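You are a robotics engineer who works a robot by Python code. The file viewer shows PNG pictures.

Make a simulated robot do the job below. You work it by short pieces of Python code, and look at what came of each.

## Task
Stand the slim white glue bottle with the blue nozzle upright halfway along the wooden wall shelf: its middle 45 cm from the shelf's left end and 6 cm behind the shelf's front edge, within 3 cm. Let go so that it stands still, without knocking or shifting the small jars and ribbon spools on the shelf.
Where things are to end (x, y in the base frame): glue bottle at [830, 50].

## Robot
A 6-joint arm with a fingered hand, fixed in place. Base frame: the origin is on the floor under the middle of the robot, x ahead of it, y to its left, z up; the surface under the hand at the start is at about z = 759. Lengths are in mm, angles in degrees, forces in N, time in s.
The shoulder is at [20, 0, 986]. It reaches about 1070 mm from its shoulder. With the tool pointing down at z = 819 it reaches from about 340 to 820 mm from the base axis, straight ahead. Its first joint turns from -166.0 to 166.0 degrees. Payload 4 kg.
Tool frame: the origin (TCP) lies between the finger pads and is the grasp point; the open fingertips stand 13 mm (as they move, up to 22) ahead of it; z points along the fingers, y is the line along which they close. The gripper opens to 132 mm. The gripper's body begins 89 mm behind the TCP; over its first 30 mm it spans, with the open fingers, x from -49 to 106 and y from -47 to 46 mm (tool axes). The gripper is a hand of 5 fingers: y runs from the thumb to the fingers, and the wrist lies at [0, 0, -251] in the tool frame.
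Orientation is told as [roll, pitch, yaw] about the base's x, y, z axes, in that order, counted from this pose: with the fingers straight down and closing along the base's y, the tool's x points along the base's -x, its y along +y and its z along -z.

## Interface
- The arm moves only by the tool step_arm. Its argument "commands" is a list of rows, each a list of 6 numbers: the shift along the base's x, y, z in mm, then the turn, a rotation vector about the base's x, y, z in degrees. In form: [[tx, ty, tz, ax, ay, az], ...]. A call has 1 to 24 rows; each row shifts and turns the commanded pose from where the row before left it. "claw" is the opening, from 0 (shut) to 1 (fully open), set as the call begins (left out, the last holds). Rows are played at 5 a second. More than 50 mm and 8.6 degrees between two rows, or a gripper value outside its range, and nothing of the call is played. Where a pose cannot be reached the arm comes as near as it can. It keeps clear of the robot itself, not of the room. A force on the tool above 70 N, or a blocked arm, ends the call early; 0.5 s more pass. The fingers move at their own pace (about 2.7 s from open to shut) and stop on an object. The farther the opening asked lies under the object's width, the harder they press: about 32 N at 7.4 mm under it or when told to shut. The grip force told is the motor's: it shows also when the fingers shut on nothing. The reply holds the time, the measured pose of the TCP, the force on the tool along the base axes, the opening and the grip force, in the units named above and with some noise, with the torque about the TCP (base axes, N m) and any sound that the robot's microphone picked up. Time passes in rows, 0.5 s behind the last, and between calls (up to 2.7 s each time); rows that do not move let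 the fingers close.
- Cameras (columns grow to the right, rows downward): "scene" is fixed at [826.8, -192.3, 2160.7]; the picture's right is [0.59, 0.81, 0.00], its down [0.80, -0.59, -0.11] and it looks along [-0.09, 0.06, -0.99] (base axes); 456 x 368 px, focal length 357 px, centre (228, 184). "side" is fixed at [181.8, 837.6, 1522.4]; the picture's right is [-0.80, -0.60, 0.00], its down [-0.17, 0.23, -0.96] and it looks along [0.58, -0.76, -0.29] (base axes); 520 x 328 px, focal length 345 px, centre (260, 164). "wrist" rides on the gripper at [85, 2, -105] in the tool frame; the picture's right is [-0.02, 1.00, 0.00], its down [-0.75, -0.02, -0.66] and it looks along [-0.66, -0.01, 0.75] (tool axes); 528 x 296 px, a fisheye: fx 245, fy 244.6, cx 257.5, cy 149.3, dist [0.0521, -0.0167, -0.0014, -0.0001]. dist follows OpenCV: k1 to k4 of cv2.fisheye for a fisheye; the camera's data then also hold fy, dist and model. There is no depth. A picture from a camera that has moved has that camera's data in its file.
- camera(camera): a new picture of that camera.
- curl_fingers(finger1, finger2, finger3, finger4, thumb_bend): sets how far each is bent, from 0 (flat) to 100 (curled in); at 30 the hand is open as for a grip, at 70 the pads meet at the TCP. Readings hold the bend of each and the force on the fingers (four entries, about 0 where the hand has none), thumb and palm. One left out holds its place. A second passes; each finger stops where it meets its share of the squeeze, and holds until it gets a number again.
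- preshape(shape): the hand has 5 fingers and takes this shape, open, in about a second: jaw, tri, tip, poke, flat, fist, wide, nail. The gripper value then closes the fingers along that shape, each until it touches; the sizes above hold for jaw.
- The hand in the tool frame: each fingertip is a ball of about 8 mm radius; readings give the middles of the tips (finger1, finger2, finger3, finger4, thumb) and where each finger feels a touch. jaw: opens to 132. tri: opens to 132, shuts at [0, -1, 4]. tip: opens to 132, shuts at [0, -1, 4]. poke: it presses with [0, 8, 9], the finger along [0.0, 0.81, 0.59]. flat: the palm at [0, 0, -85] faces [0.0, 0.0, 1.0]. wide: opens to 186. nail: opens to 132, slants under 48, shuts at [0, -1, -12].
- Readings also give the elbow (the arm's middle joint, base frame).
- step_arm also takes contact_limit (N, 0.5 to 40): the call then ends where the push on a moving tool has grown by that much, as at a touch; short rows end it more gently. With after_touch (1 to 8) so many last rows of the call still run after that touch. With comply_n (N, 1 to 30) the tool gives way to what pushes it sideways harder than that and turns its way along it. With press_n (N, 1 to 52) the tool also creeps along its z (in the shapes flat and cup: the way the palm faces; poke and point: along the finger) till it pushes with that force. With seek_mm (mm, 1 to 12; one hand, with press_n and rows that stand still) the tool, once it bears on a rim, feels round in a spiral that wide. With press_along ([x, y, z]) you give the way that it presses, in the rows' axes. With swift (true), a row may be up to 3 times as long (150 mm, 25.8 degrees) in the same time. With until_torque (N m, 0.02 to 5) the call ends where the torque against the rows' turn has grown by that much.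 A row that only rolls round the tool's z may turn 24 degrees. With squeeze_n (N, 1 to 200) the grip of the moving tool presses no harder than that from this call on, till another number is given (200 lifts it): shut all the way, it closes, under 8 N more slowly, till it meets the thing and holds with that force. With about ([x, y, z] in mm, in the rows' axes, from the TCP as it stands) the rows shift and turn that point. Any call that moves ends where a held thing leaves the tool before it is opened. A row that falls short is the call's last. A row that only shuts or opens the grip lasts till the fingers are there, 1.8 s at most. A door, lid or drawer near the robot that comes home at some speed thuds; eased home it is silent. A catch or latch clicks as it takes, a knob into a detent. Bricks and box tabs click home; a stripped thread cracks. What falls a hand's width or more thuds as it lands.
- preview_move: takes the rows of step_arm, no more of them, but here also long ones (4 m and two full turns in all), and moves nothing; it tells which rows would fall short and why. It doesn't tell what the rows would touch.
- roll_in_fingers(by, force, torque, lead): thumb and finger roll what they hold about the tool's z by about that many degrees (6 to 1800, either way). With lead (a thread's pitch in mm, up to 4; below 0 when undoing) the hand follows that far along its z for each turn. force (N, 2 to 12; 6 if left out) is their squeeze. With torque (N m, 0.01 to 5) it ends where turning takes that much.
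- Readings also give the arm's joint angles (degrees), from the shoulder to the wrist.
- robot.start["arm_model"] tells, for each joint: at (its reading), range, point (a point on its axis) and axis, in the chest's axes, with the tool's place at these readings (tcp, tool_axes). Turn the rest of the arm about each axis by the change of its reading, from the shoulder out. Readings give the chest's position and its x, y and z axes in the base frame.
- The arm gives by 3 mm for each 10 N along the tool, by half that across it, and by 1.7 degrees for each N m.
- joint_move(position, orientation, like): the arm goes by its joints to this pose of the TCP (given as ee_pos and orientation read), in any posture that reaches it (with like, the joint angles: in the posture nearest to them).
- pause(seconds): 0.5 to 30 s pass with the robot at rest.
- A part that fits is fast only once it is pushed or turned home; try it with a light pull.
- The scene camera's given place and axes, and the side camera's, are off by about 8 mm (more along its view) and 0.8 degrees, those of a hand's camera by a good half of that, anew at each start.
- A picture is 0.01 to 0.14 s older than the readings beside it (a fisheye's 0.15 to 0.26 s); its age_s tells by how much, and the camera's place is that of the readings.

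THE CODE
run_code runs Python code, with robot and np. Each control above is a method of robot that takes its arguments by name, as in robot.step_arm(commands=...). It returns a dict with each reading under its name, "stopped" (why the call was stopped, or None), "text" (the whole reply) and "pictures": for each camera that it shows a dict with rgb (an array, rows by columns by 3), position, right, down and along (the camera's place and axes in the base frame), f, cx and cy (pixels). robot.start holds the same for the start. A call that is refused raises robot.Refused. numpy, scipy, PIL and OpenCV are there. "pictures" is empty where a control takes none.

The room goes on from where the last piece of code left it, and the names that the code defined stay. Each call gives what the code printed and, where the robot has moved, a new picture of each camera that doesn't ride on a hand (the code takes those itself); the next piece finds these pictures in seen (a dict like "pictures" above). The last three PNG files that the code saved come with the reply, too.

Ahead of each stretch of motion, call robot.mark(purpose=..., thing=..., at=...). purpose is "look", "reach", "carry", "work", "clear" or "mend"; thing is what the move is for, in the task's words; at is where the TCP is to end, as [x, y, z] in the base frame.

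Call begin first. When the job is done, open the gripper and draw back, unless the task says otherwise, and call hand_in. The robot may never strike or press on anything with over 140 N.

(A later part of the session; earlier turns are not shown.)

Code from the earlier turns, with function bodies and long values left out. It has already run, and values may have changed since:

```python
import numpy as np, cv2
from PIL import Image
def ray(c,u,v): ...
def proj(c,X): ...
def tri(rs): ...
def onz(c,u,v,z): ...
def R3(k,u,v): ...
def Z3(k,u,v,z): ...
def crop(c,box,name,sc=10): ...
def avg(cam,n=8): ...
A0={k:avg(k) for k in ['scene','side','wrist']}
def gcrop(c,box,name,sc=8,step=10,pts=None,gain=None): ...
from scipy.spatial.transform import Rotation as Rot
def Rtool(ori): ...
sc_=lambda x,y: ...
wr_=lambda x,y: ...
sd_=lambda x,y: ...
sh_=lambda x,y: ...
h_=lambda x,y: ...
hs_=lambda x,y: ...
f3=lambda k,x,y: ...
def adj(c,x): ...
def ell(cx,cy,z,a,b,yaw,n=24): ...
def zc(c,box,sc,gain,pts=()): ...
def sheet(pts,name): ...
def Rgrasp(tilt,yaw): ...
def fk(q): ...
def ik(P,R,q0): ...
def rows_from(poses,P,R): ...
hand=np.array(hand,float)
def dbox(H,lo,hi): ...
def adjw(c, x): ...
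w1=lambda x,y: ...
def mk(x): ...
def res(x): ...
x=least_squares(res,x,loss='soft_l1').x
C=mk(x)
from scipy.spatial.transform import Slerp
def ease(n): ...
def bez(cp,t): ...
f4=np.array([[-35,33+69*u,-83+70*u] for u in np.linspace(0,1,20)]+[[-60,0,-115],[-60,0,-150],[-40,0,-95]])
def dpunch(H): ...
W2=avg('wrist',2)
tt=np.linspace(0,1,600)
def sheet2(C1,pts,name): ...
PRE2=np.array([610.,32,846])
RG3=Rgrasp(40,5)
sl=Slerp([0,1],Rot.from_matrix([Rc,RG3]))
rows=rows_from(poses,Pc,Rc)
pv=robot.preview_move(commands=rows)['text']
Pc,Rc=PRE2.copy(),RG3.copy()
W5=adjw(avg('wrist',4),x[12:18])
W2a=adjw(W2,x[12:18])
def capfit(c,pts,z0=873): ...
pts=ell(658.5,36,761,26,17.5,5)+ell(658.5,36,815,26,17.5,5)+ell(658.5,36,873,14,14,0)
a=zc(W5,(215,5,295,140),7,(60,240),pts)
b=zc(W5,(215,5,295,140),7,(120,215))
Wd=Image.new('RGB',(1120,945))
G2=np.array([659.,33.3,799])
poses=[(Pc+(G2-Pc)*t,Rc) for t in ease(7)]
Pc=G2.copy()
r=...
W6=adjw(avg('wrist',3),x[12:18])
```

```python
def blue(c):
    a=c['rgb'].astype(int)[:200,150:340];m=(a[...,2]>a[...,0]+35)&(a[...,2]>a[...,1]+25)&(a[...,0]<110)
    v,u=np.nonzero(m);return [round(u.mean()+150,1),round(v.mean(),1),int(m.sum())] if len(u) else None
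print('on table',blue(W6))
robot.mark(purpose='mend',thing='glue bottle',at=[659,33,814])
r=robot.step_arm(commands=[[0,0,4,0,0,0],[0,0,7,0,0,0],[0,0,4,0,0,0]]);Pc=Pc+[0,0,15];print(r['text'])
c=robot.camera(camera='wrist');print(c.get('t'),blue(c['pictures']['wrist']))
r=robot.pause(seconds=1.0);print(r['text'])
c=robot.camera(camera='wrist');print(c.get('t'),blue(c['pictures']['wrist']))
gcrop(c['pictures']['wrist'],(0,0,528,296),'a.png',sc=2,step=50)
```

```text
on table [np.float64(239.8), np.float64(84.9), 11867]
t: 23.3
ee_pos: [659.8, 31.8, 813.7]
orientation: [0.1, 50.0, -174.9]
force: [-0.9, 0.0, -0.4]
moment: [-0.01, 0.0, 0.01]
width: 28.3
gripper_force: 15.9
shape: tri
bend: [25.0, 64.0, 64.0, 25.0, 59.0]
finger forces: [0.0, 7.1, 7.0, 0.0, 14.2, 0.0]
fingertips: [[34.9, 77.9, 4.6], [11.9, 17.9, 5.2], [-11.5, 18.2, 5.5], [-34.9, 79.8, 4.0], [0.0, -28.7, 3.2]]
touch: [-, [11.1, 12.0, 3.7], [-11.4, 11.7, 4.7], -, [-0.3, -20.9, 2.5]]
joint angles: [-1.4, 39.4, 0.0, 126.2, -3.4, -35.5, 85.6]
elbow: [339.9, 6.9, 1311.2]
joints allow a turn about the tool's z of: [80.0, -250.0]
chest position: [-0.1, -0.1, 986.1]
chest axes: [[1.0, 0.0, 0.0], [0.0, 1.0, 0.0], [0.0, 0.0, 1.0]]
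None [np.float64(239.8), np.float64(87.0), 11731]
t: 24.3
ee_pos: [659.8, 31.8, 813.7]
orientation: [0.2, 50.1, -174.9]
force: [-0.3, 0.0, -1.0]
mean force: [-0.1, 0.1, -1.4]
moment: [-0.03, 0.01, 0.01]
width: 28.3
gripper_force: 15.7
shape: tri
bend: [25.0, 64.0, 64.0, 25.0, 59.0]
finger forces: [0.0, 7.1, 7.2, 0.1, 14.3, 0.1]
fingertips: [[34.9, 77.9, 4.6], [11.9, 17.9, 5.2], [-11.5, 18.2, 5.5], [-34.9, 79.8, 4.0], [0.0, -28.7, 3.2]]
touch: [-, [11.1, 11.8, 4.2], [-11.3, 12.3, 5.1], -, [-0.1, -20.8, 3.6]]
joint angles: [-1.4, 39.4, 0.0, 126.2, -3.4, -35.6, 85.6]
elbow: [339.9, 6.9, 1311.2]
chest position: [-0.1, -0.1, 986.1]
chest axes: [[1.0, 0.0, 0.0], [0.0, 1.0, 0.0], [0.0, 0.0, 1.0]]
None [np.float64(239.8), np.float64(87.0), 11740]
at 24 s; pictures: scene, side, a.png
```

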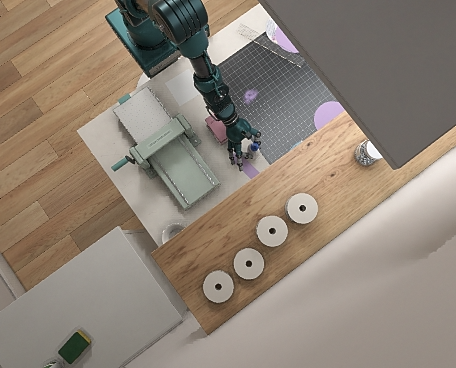

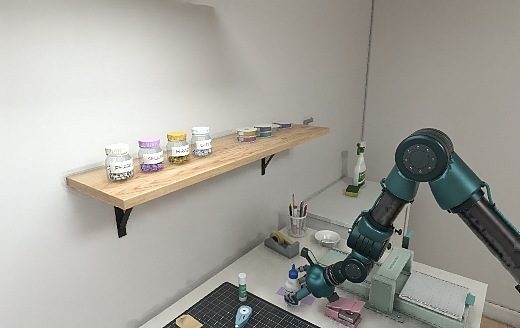

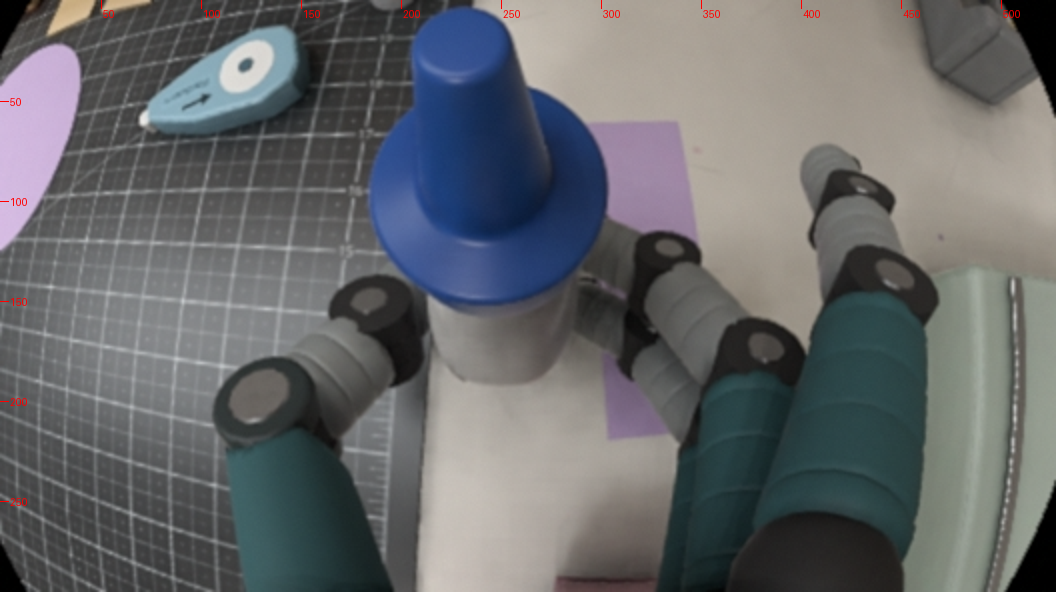

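```python
print('axis on table',onz(W6,733/3,283/3,873),onz(W6,690/3,55/3,899))
Hov=np.array([829.,47,1314])
cp=[Pc,[659,33,1100],[640,36,1385],[740,45,1365],Hov]
cv=np.array([bez(cp,t) for t in tt]);L=np.r_[0,np.cumsum(np.linalg.norm(np.diff(cv,axis=0),axis=1))]
path=[np.array([np.interp(e*L[-1],L,cv[:,k]) for k in range(3)]) for e in ease(24)]
rows=rows_from([(P,Rc) for P in path],Pc,Rc)
bot=np.array(ell(1,3.5,-40,27,18,5)+ell(1,3.5,25,27,18,5)+ell(1,3.5,75,14,14,0)+[[1,3.5,103]])
hp=np.vstack([hand[hand[:,2]<0],[[-43,80,8],[43,80,8]]])@Rc.T
cl=[dbox(P+np.vstack([bot,hp]),[770,-400,1235],[970,500,1260]).round() for P in path];print(np.array(cl))
pv=robot.preview_move(commands=rows)['text'];print(pv)
if pv.startswith('every row') and min(cl)>10:
    robot.mark(purpose='carry',thing='glue bottle',at=[829,47,1300])
    r=robot.step_arm(commands=rows);print(r['text']);Pc=Hov.copy()
    W7=adjw(avg('wrist',3),x[12:18]);print(blue(W7));gcrop(W7,(0,0,528,296),'a.png',sc=3,step=50)
    S7=avg('side',4);gcrop(S7,(170,70,330,190),'b.png')
```

```text
axis on table [654.4  34.6 873. ] [656.9  35.2 899. ]
[296. 289. 277. 260. 240. 217. 192. 166. 144. 128. 115.  89.  67.  58.
  56.  49.  37.  38.  39.  33.  25.  19.  15.  14.]
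every row is in reach
fingertips at the last pose, as now bent (base frame): [[862.0, -30.0, 1338.0], [843.0, 30.0, 1320.0], [827.0, 28.0, 1301.0], [817.0, -34.0, 1284.0], [829.0, 75.0, 1312.0]]
t: 29.5
ee_pos: [828.5, 46.5, 1312.8]
orientation: [0.1, 50.0, -174.9]
force: [-0.4, -0.3, -1.2]
moment: [0.02, 0.01, 0.02]
width: 28.2
gripper_force: 15.8
shape: tri
bend: [25.0, 64.0, 64.0, 25.0, 59.0]
finger forces: [0.0, 7.2, 7.0, 0.1, 14.2, 0.1]
fingertips: [[34.9, 77.9, 4.6], [11.9, 17.9, 5.2], [-12.6, 17.7, 5.1], [-34.9, 79.8, 4.0], [0.0, -28.7, 3.2]]
touch: [-, [11.1, 12.7, 3.9], [-10.5, 11.6, 4.7], -, [-0.1, -20.9, 2.3]]
joint angles: [-2.3, 33.5, 0.0, 41.3, -3.7, 55.2, 91.2]
elbow: [304.0, 8.8, 1343.3]
joints allow a turn about the tool's z of: [80.0, -260.0]
chest position: [-0.1, -0.1, 986.1]
chest axes: [[1.0, 0.0, 0.0], [0.0, 1.0, 0.0], [0.0, 0.0, 1.0]]
[np.float64(241.7), np.float64(83.4), 10020]
at 30 s; pictures: scene, side, a.png, b.png
```

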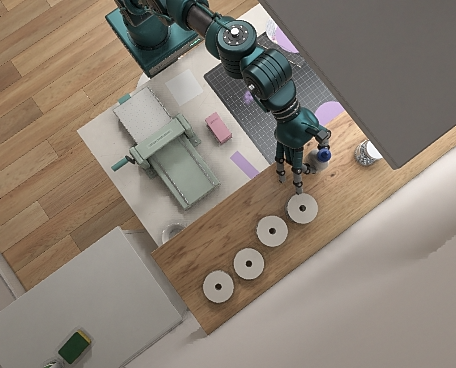

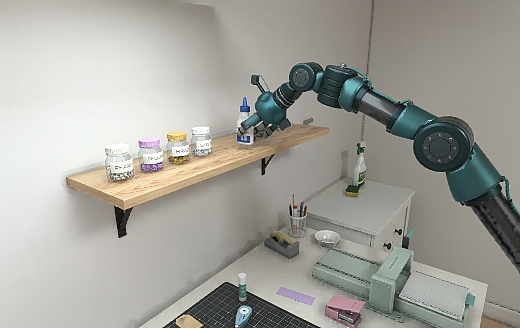

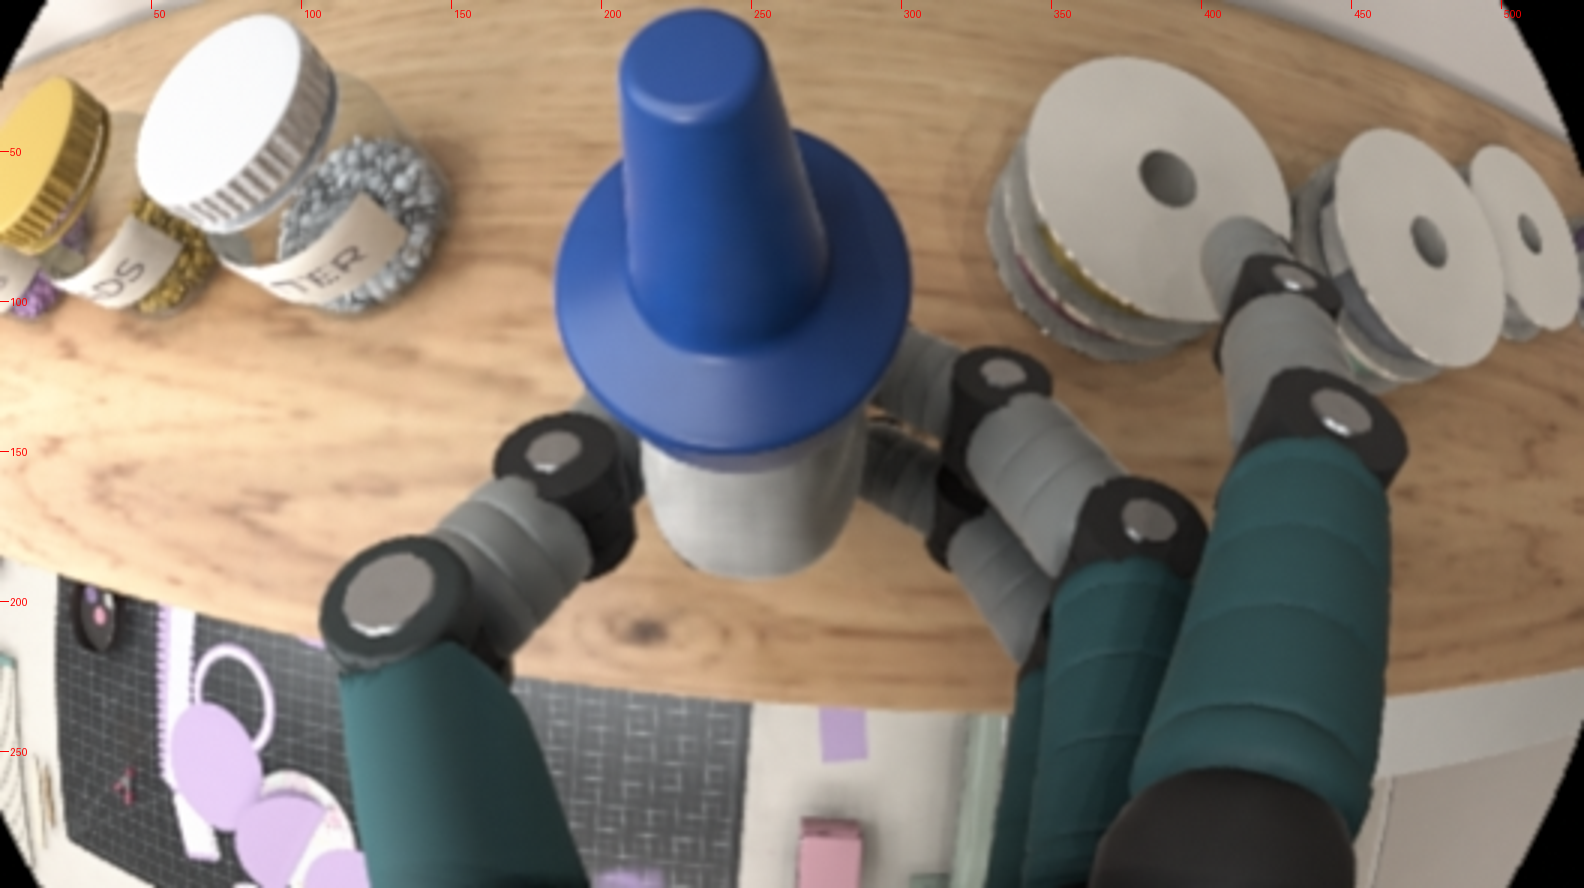

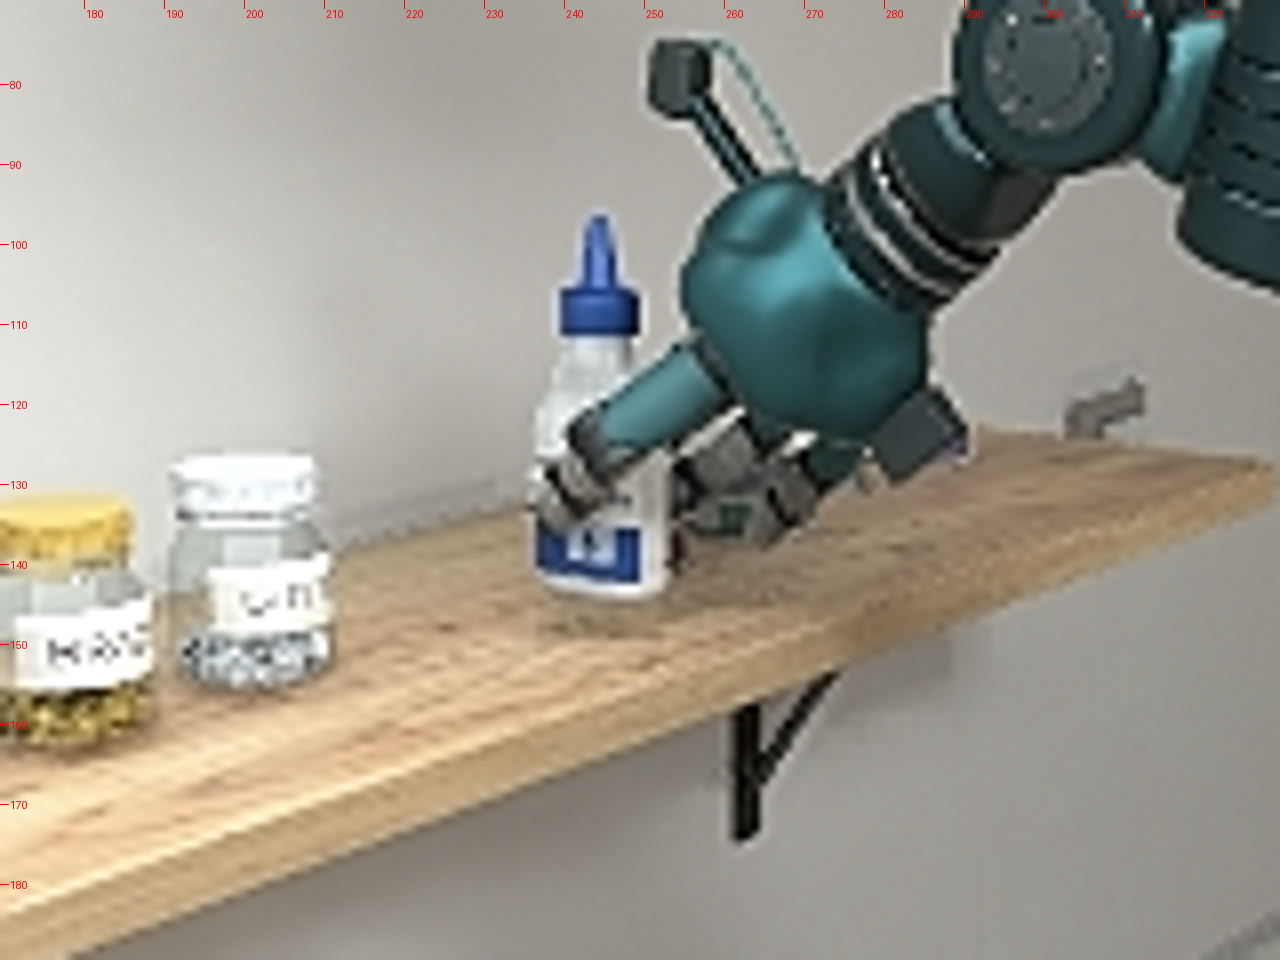

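```python
print('edge',[onz(W7,u/3,v/3,1260) for u,v in [(520,679),(760,704),(1000,712)]])
print('spool',tri([ray(W7,1168/3,179/3),ray(C['scene'],907/3,625/3)]))
rows=[[0,0,-4,0,0,0],[0,0,-4,0,0,0]]+[[0,0,-1.5,0,0,0]]*9
r=robot.step_arm(commands=rows,contact_limit=2.0);print(r['text'])
W8=adjw(avg('wrist',2),x[12:18]);gcrop(W8,(0,0,528,296),'a.png',sc=2,step=50)
gcrop(avg('side',4),(170,70,330,190),'b.png')
```

```text
edge [array([ 765.4,  109.7, 1260. ]), array([ 766.2,   46.7, 1260. ]), array([ 767.5,  -15. , 1260. ])]
spool (array([ 897.8,  -38.6, 1304.6]), [2.6, 2.6])
t: 31.8
ee_pos: [830.6, 47.4, 1299.6]
orientation: [0.1, 50.0, -174.9]
force: [-1.1, 0.0, 0.1]
moment: [-0.03, -0.03, 0.0]
width: 28.2
gripper_force: 16.1
shape: tri
bend: [25.0, 64.0, 64.0, 25.0, 59.0]
finger forces: [0.0, 7.1, 7.3, 0.0, 14.3, 0.0]
fingertips: [[34.9, 77.9, 4.6], [11.9, 17.6, 5.1], [-12.6, 17.7, 5.1], [-34.9, 79.8, 4.0], [0.0, -28.7, 3.2]]
touch: [-, [10.8, 11.9, 4.4], [-10.0, 11.5, 5.0], -, [0.3, -20.8, 3.3]]
joint angles: [-2.4, 32.3, 0.0, 45.9, -3.2, 51.7, 90.8]
elbow: [296.6, 8.7, 1346.4]
joints allow a turn about the tool's z of: [80.0, -260.0]
chest position: [-0.1, -0.1, 986.1]
chest axes: [[1.0, 0.0, 0.0], [0.0, 1.0, 0.0], [0.0, 0.0, 1.0]]
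stopped in row 9: the force on the tool changed by as much as was asked; the commanded pose now lies on the row's line, as far along as the tool got
at 32 s; pictures: scene, side, a.png, b.png
```

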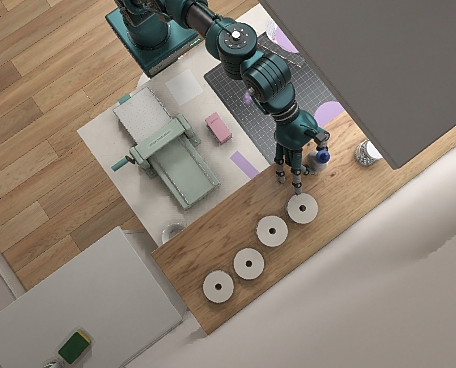

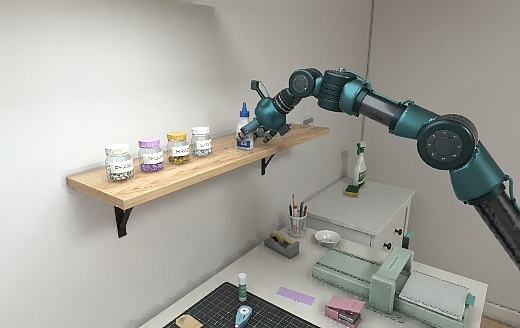

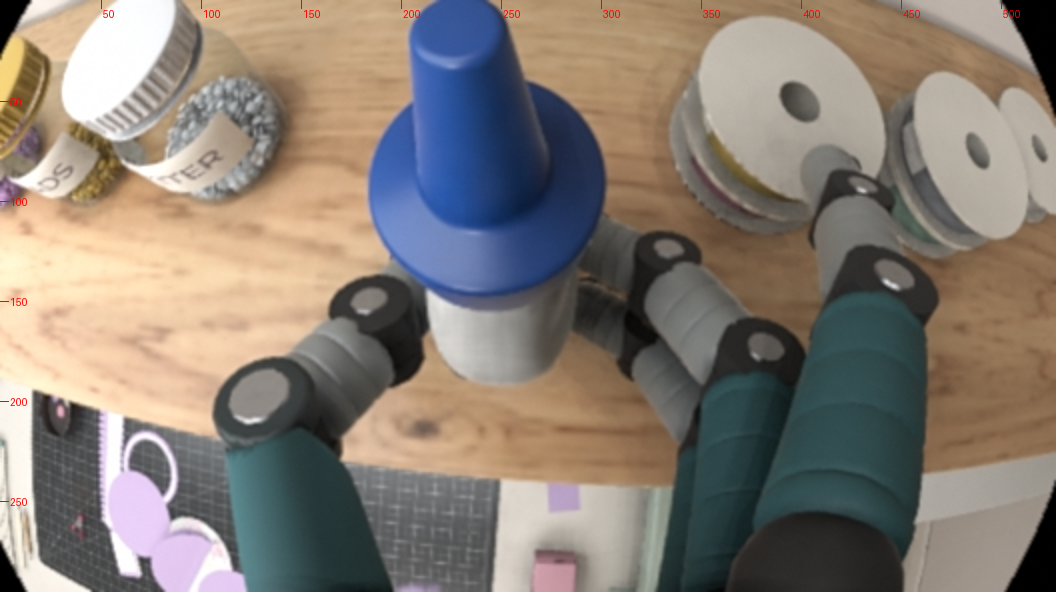

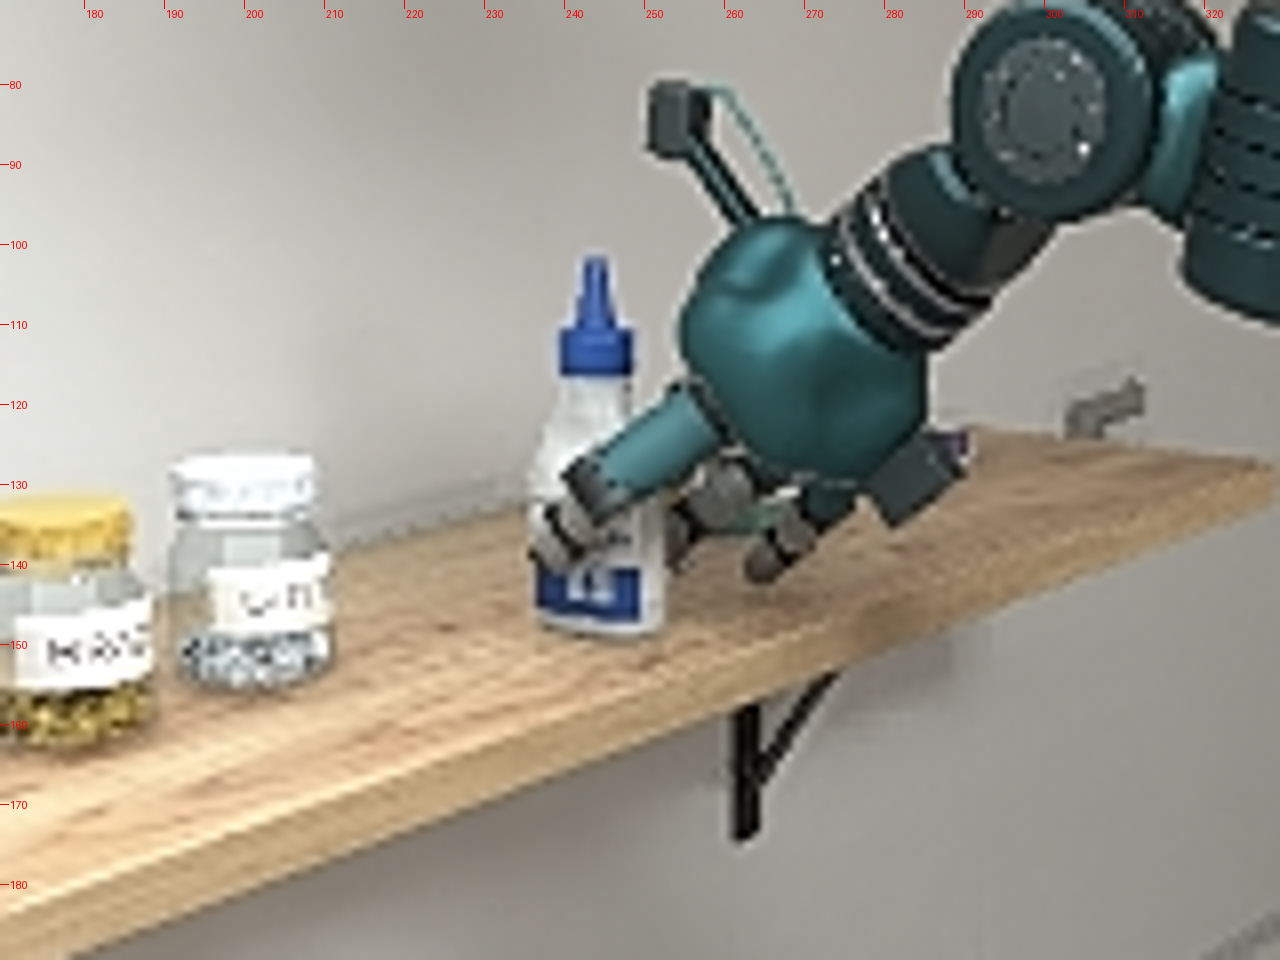

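```python
Pc=np.array(r['ee_pos']);END=np.array([700.,36,1375])
robot.mark(purpose='clear',thing='glue bottle',at=END.tolist())
r=robot.step_arm(commands=[[0,0,0,0,0,0]],claw=0.62);print(r['width'],r['finger forces'],r['force'],r['stopped'])
c=robot.camera(camera='wrist')['pictures']['wrist'];print(blue(W8),blue(c));gcrop(c,(0,0,528,296),'c.png',sc=2,step=50)
b0,b1=blue(W8),blue(c)
if r['width']>65 and max(r['finger forces'])<.6 and abs(b0[0]-b1[0])<20 and abs(b0[1]-b1[1])<20:
    poses=[(bez([Pc,Pc-70*Rc[:,2],END],t),Rc) for t in ease(10)]
    rows=rows_from(poses,Pc,Rc);pv=robot.preview_move(commands=rows)['text'];print(pv)
    if pv.startswith('every row'):
        r=robot.step_arm(commands=rows);print(r['text'])
A2={k:avg(k,5) for k in ['scene','side','wrist']}
gcrop(A2['wrist'],(0,0,528,296),'a.png',sc=2,step=50)
gcrop(A2['side'],(170,70,330,190),'b.png')
```

```text
82.5 [0.1, 0.0, 0.0, 0.0, 0.0, 0.0] [0.0, 0.3, -0.8] None
[np.float64(240.9), np.float64(79.7), 10195] [np.float64(234.9), np.float64(82.8), 10929]
every row is in reach
fingertips at the last pose, as now bent (base frame): [[721.0, -65.0, 1409.0], [715.0, -13.0, 1380.0], [699.0, -14.0, 1362.0], [677.0, -68.0, 1355.0], [697.0, 87.0, 1373.0]]
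t: 36.3
ee_pos: [699.3, 35.1, 1374.3]
orientation: [0.1, 50.1, -174.9]
force: [-0.3, -0.9, 0.5]
moment: [0.01, 0.01, -0.02]
width: 82.3
gripper_force: 0.0
shape: tri
bend: [1.0, 45.0, 45.0, 2.0, 45.0]
finger forces: [0.0, 0.0, 0.0, 0.0, 0.1, 0.1]
fingertips: [[34.3, 102.6, -12.2], [12.0, 49.1, 5.5], [-12.3, 48.6, 5.2], [-34.9, 101.7, -11.5], [0.3, -52.3, 2.7]]
joint angles: [-1.3, 13.8, 0.0, 63.3, -4.6, 52.8, 91.3]
elbow: [166.7, 3.2, 1419.2]
joints allow a turn about the tool's z of: [80.0, -260.0]
chest position: [-0.1, -0.1, 986.1]
chest axes: [[1.0, 0.0, 0.0], [0.0, 1.0, 0.0], [0.0, 0.0, 1.0]]
at 36 s; pictures: scene, side, c.png, a.png, b.png
```

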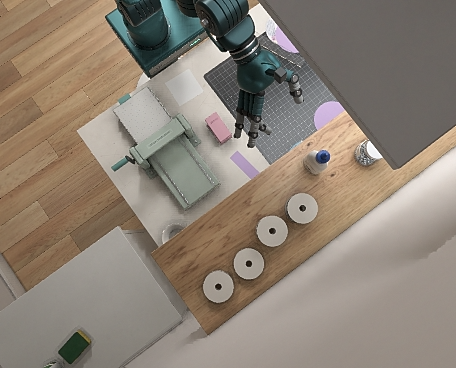

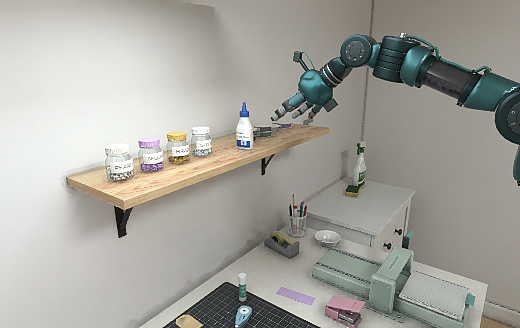

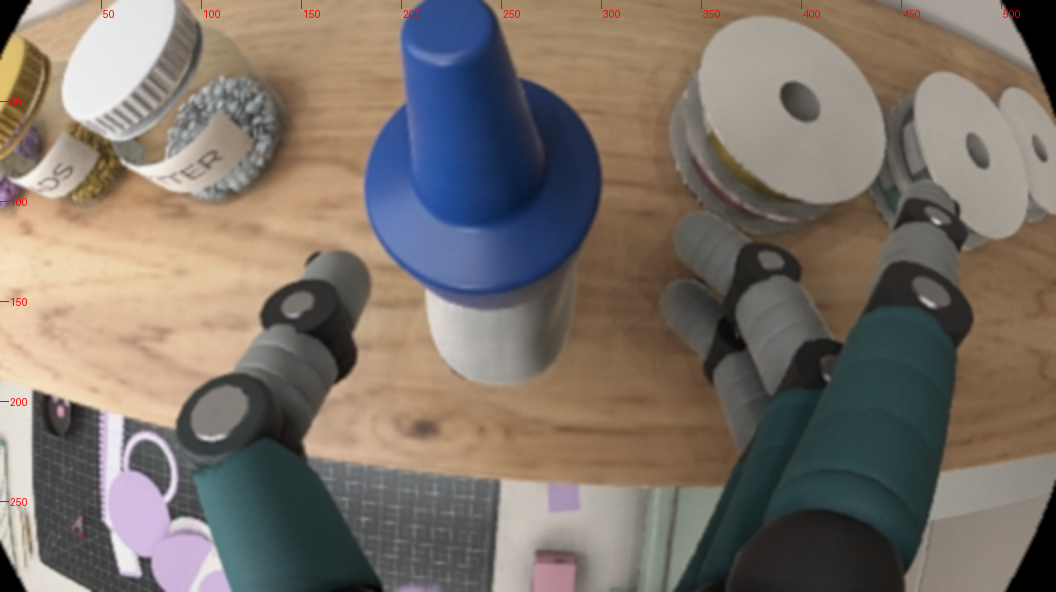

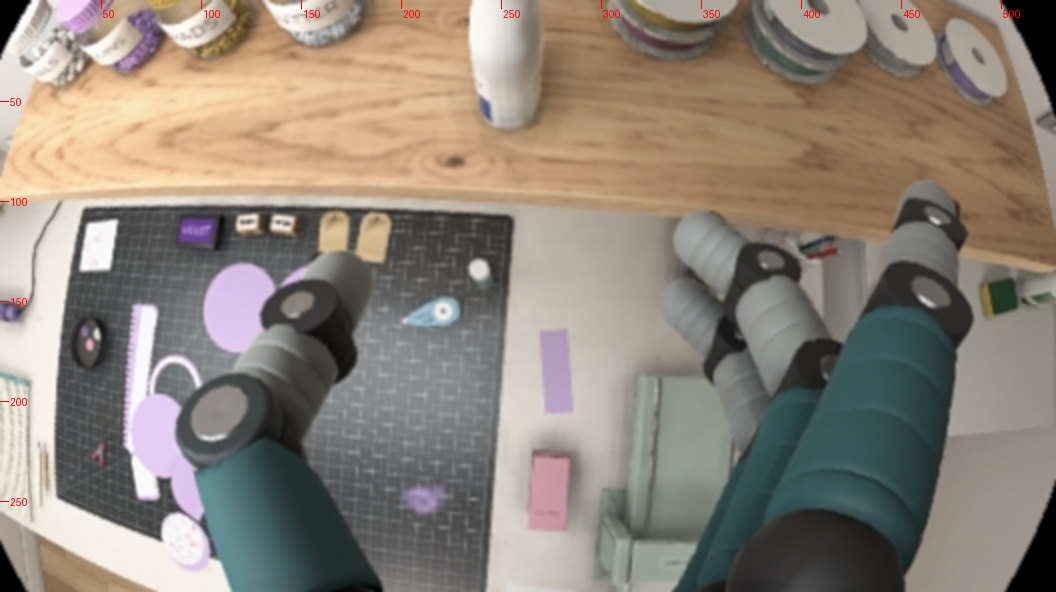

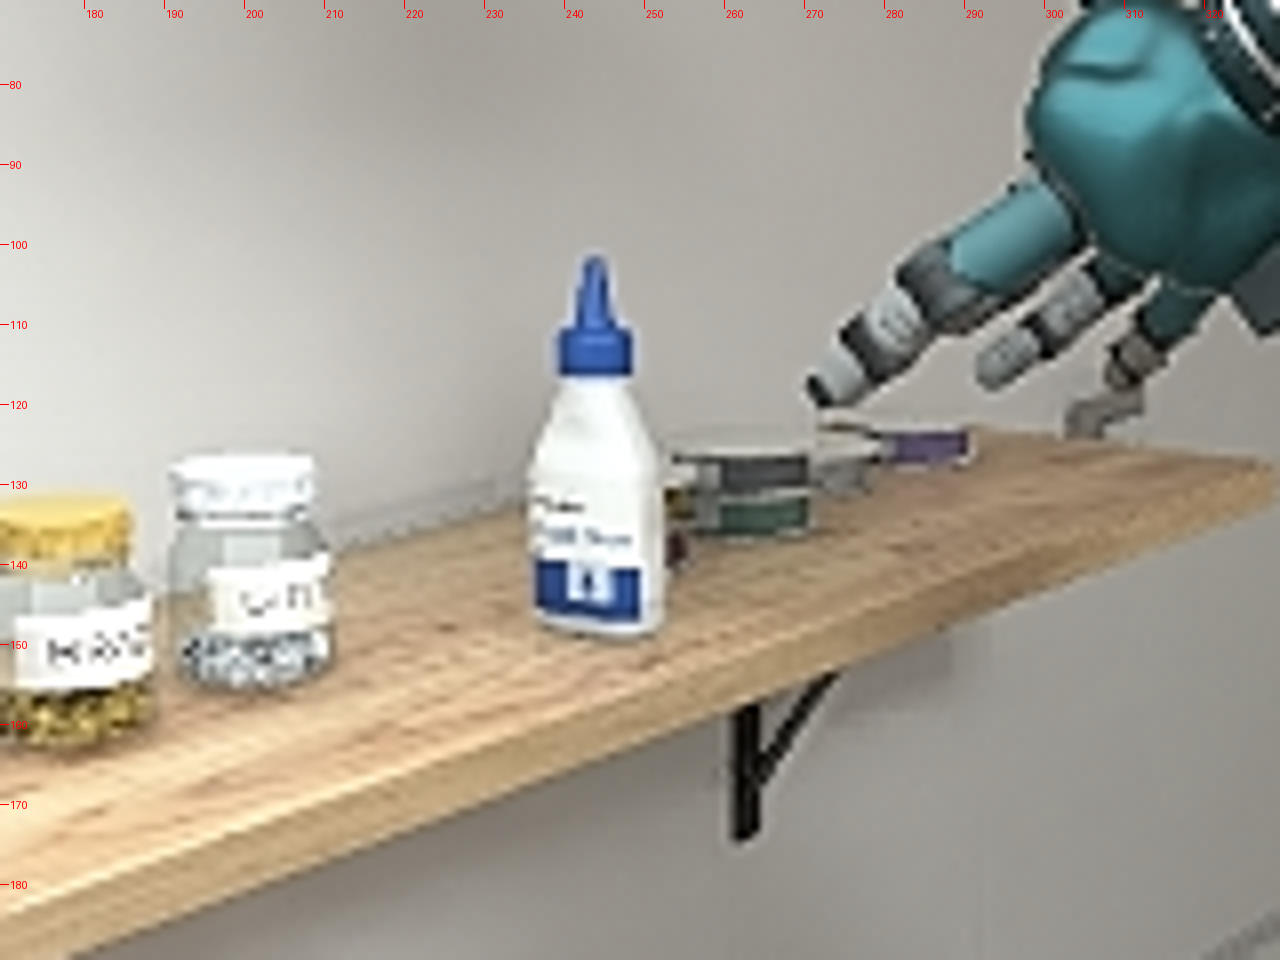

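```python
a=A2['scene']['rgb'].astype(int)[140:175,305:340];m=(a[...,2]>a[...,0]+30)&(a[...,2]>a[...,1]+20);v,u=np.nonzero(m);uv=(u.mean()+305.5,v.mean()+140.5)
X,e=tri([ray(C['scene'],*uv),ray(C['side'],170+595/8,70+345/8)]);print('cap',X,e,'from left end',501-X[1],'behind edge',X[0]-770)
print('base near edge (wrist)',onz(adjw(A2['wrist'],x[12:18]),509/2,129/2,1260))
for k in ['scene','side']:
    d=(np.abs(A2[k]['rgb'].astype(int)-A0[k]['rgb']).sum(2)*1.5).clip(0,255).astype(np.uint8)
    Image.fromarray(d).resize((d.shape[1]*2,d.shape[0]*2)).save('d_'+k+'.png')
```

```text
cap [ 828.9   58.4 1370.9] [0.7, 0.7] from left end 442.6 behind edge 58.89999999999998
base near edge (wrist) [ 805.7   49.9 1260. ]
at 36 s; pictures: d_scene.png, d_side.png
```

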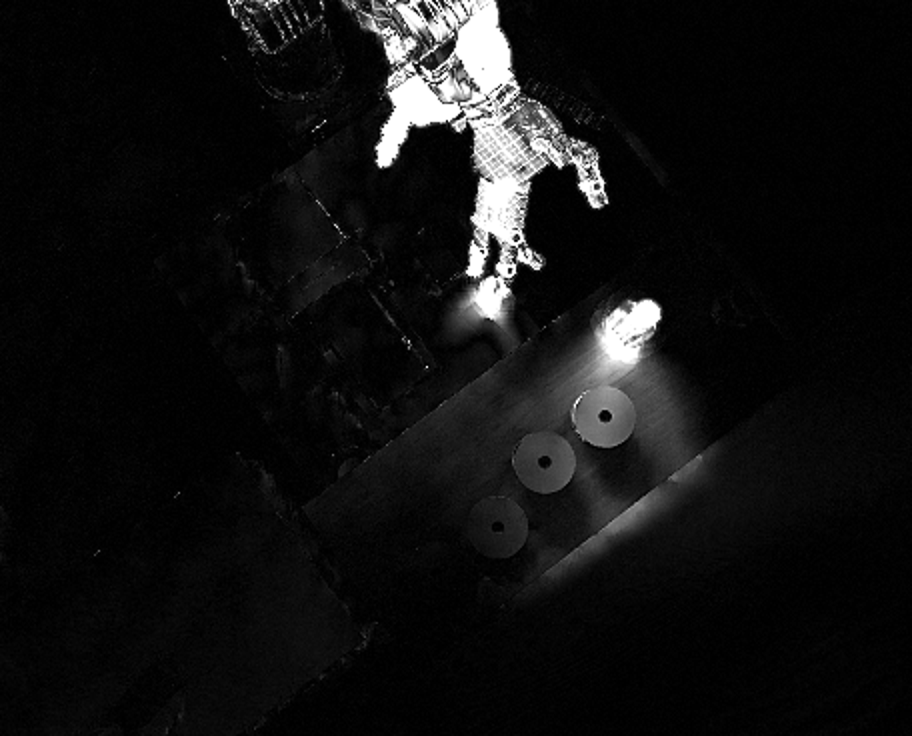

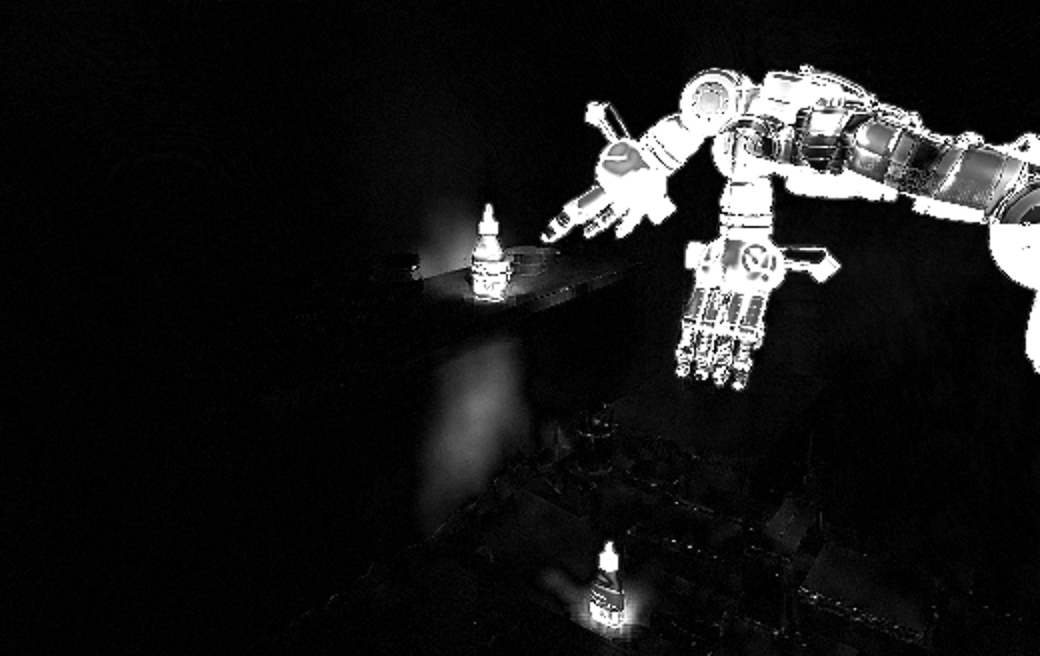

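Request:
hand_in()

```text
Handed in.
```

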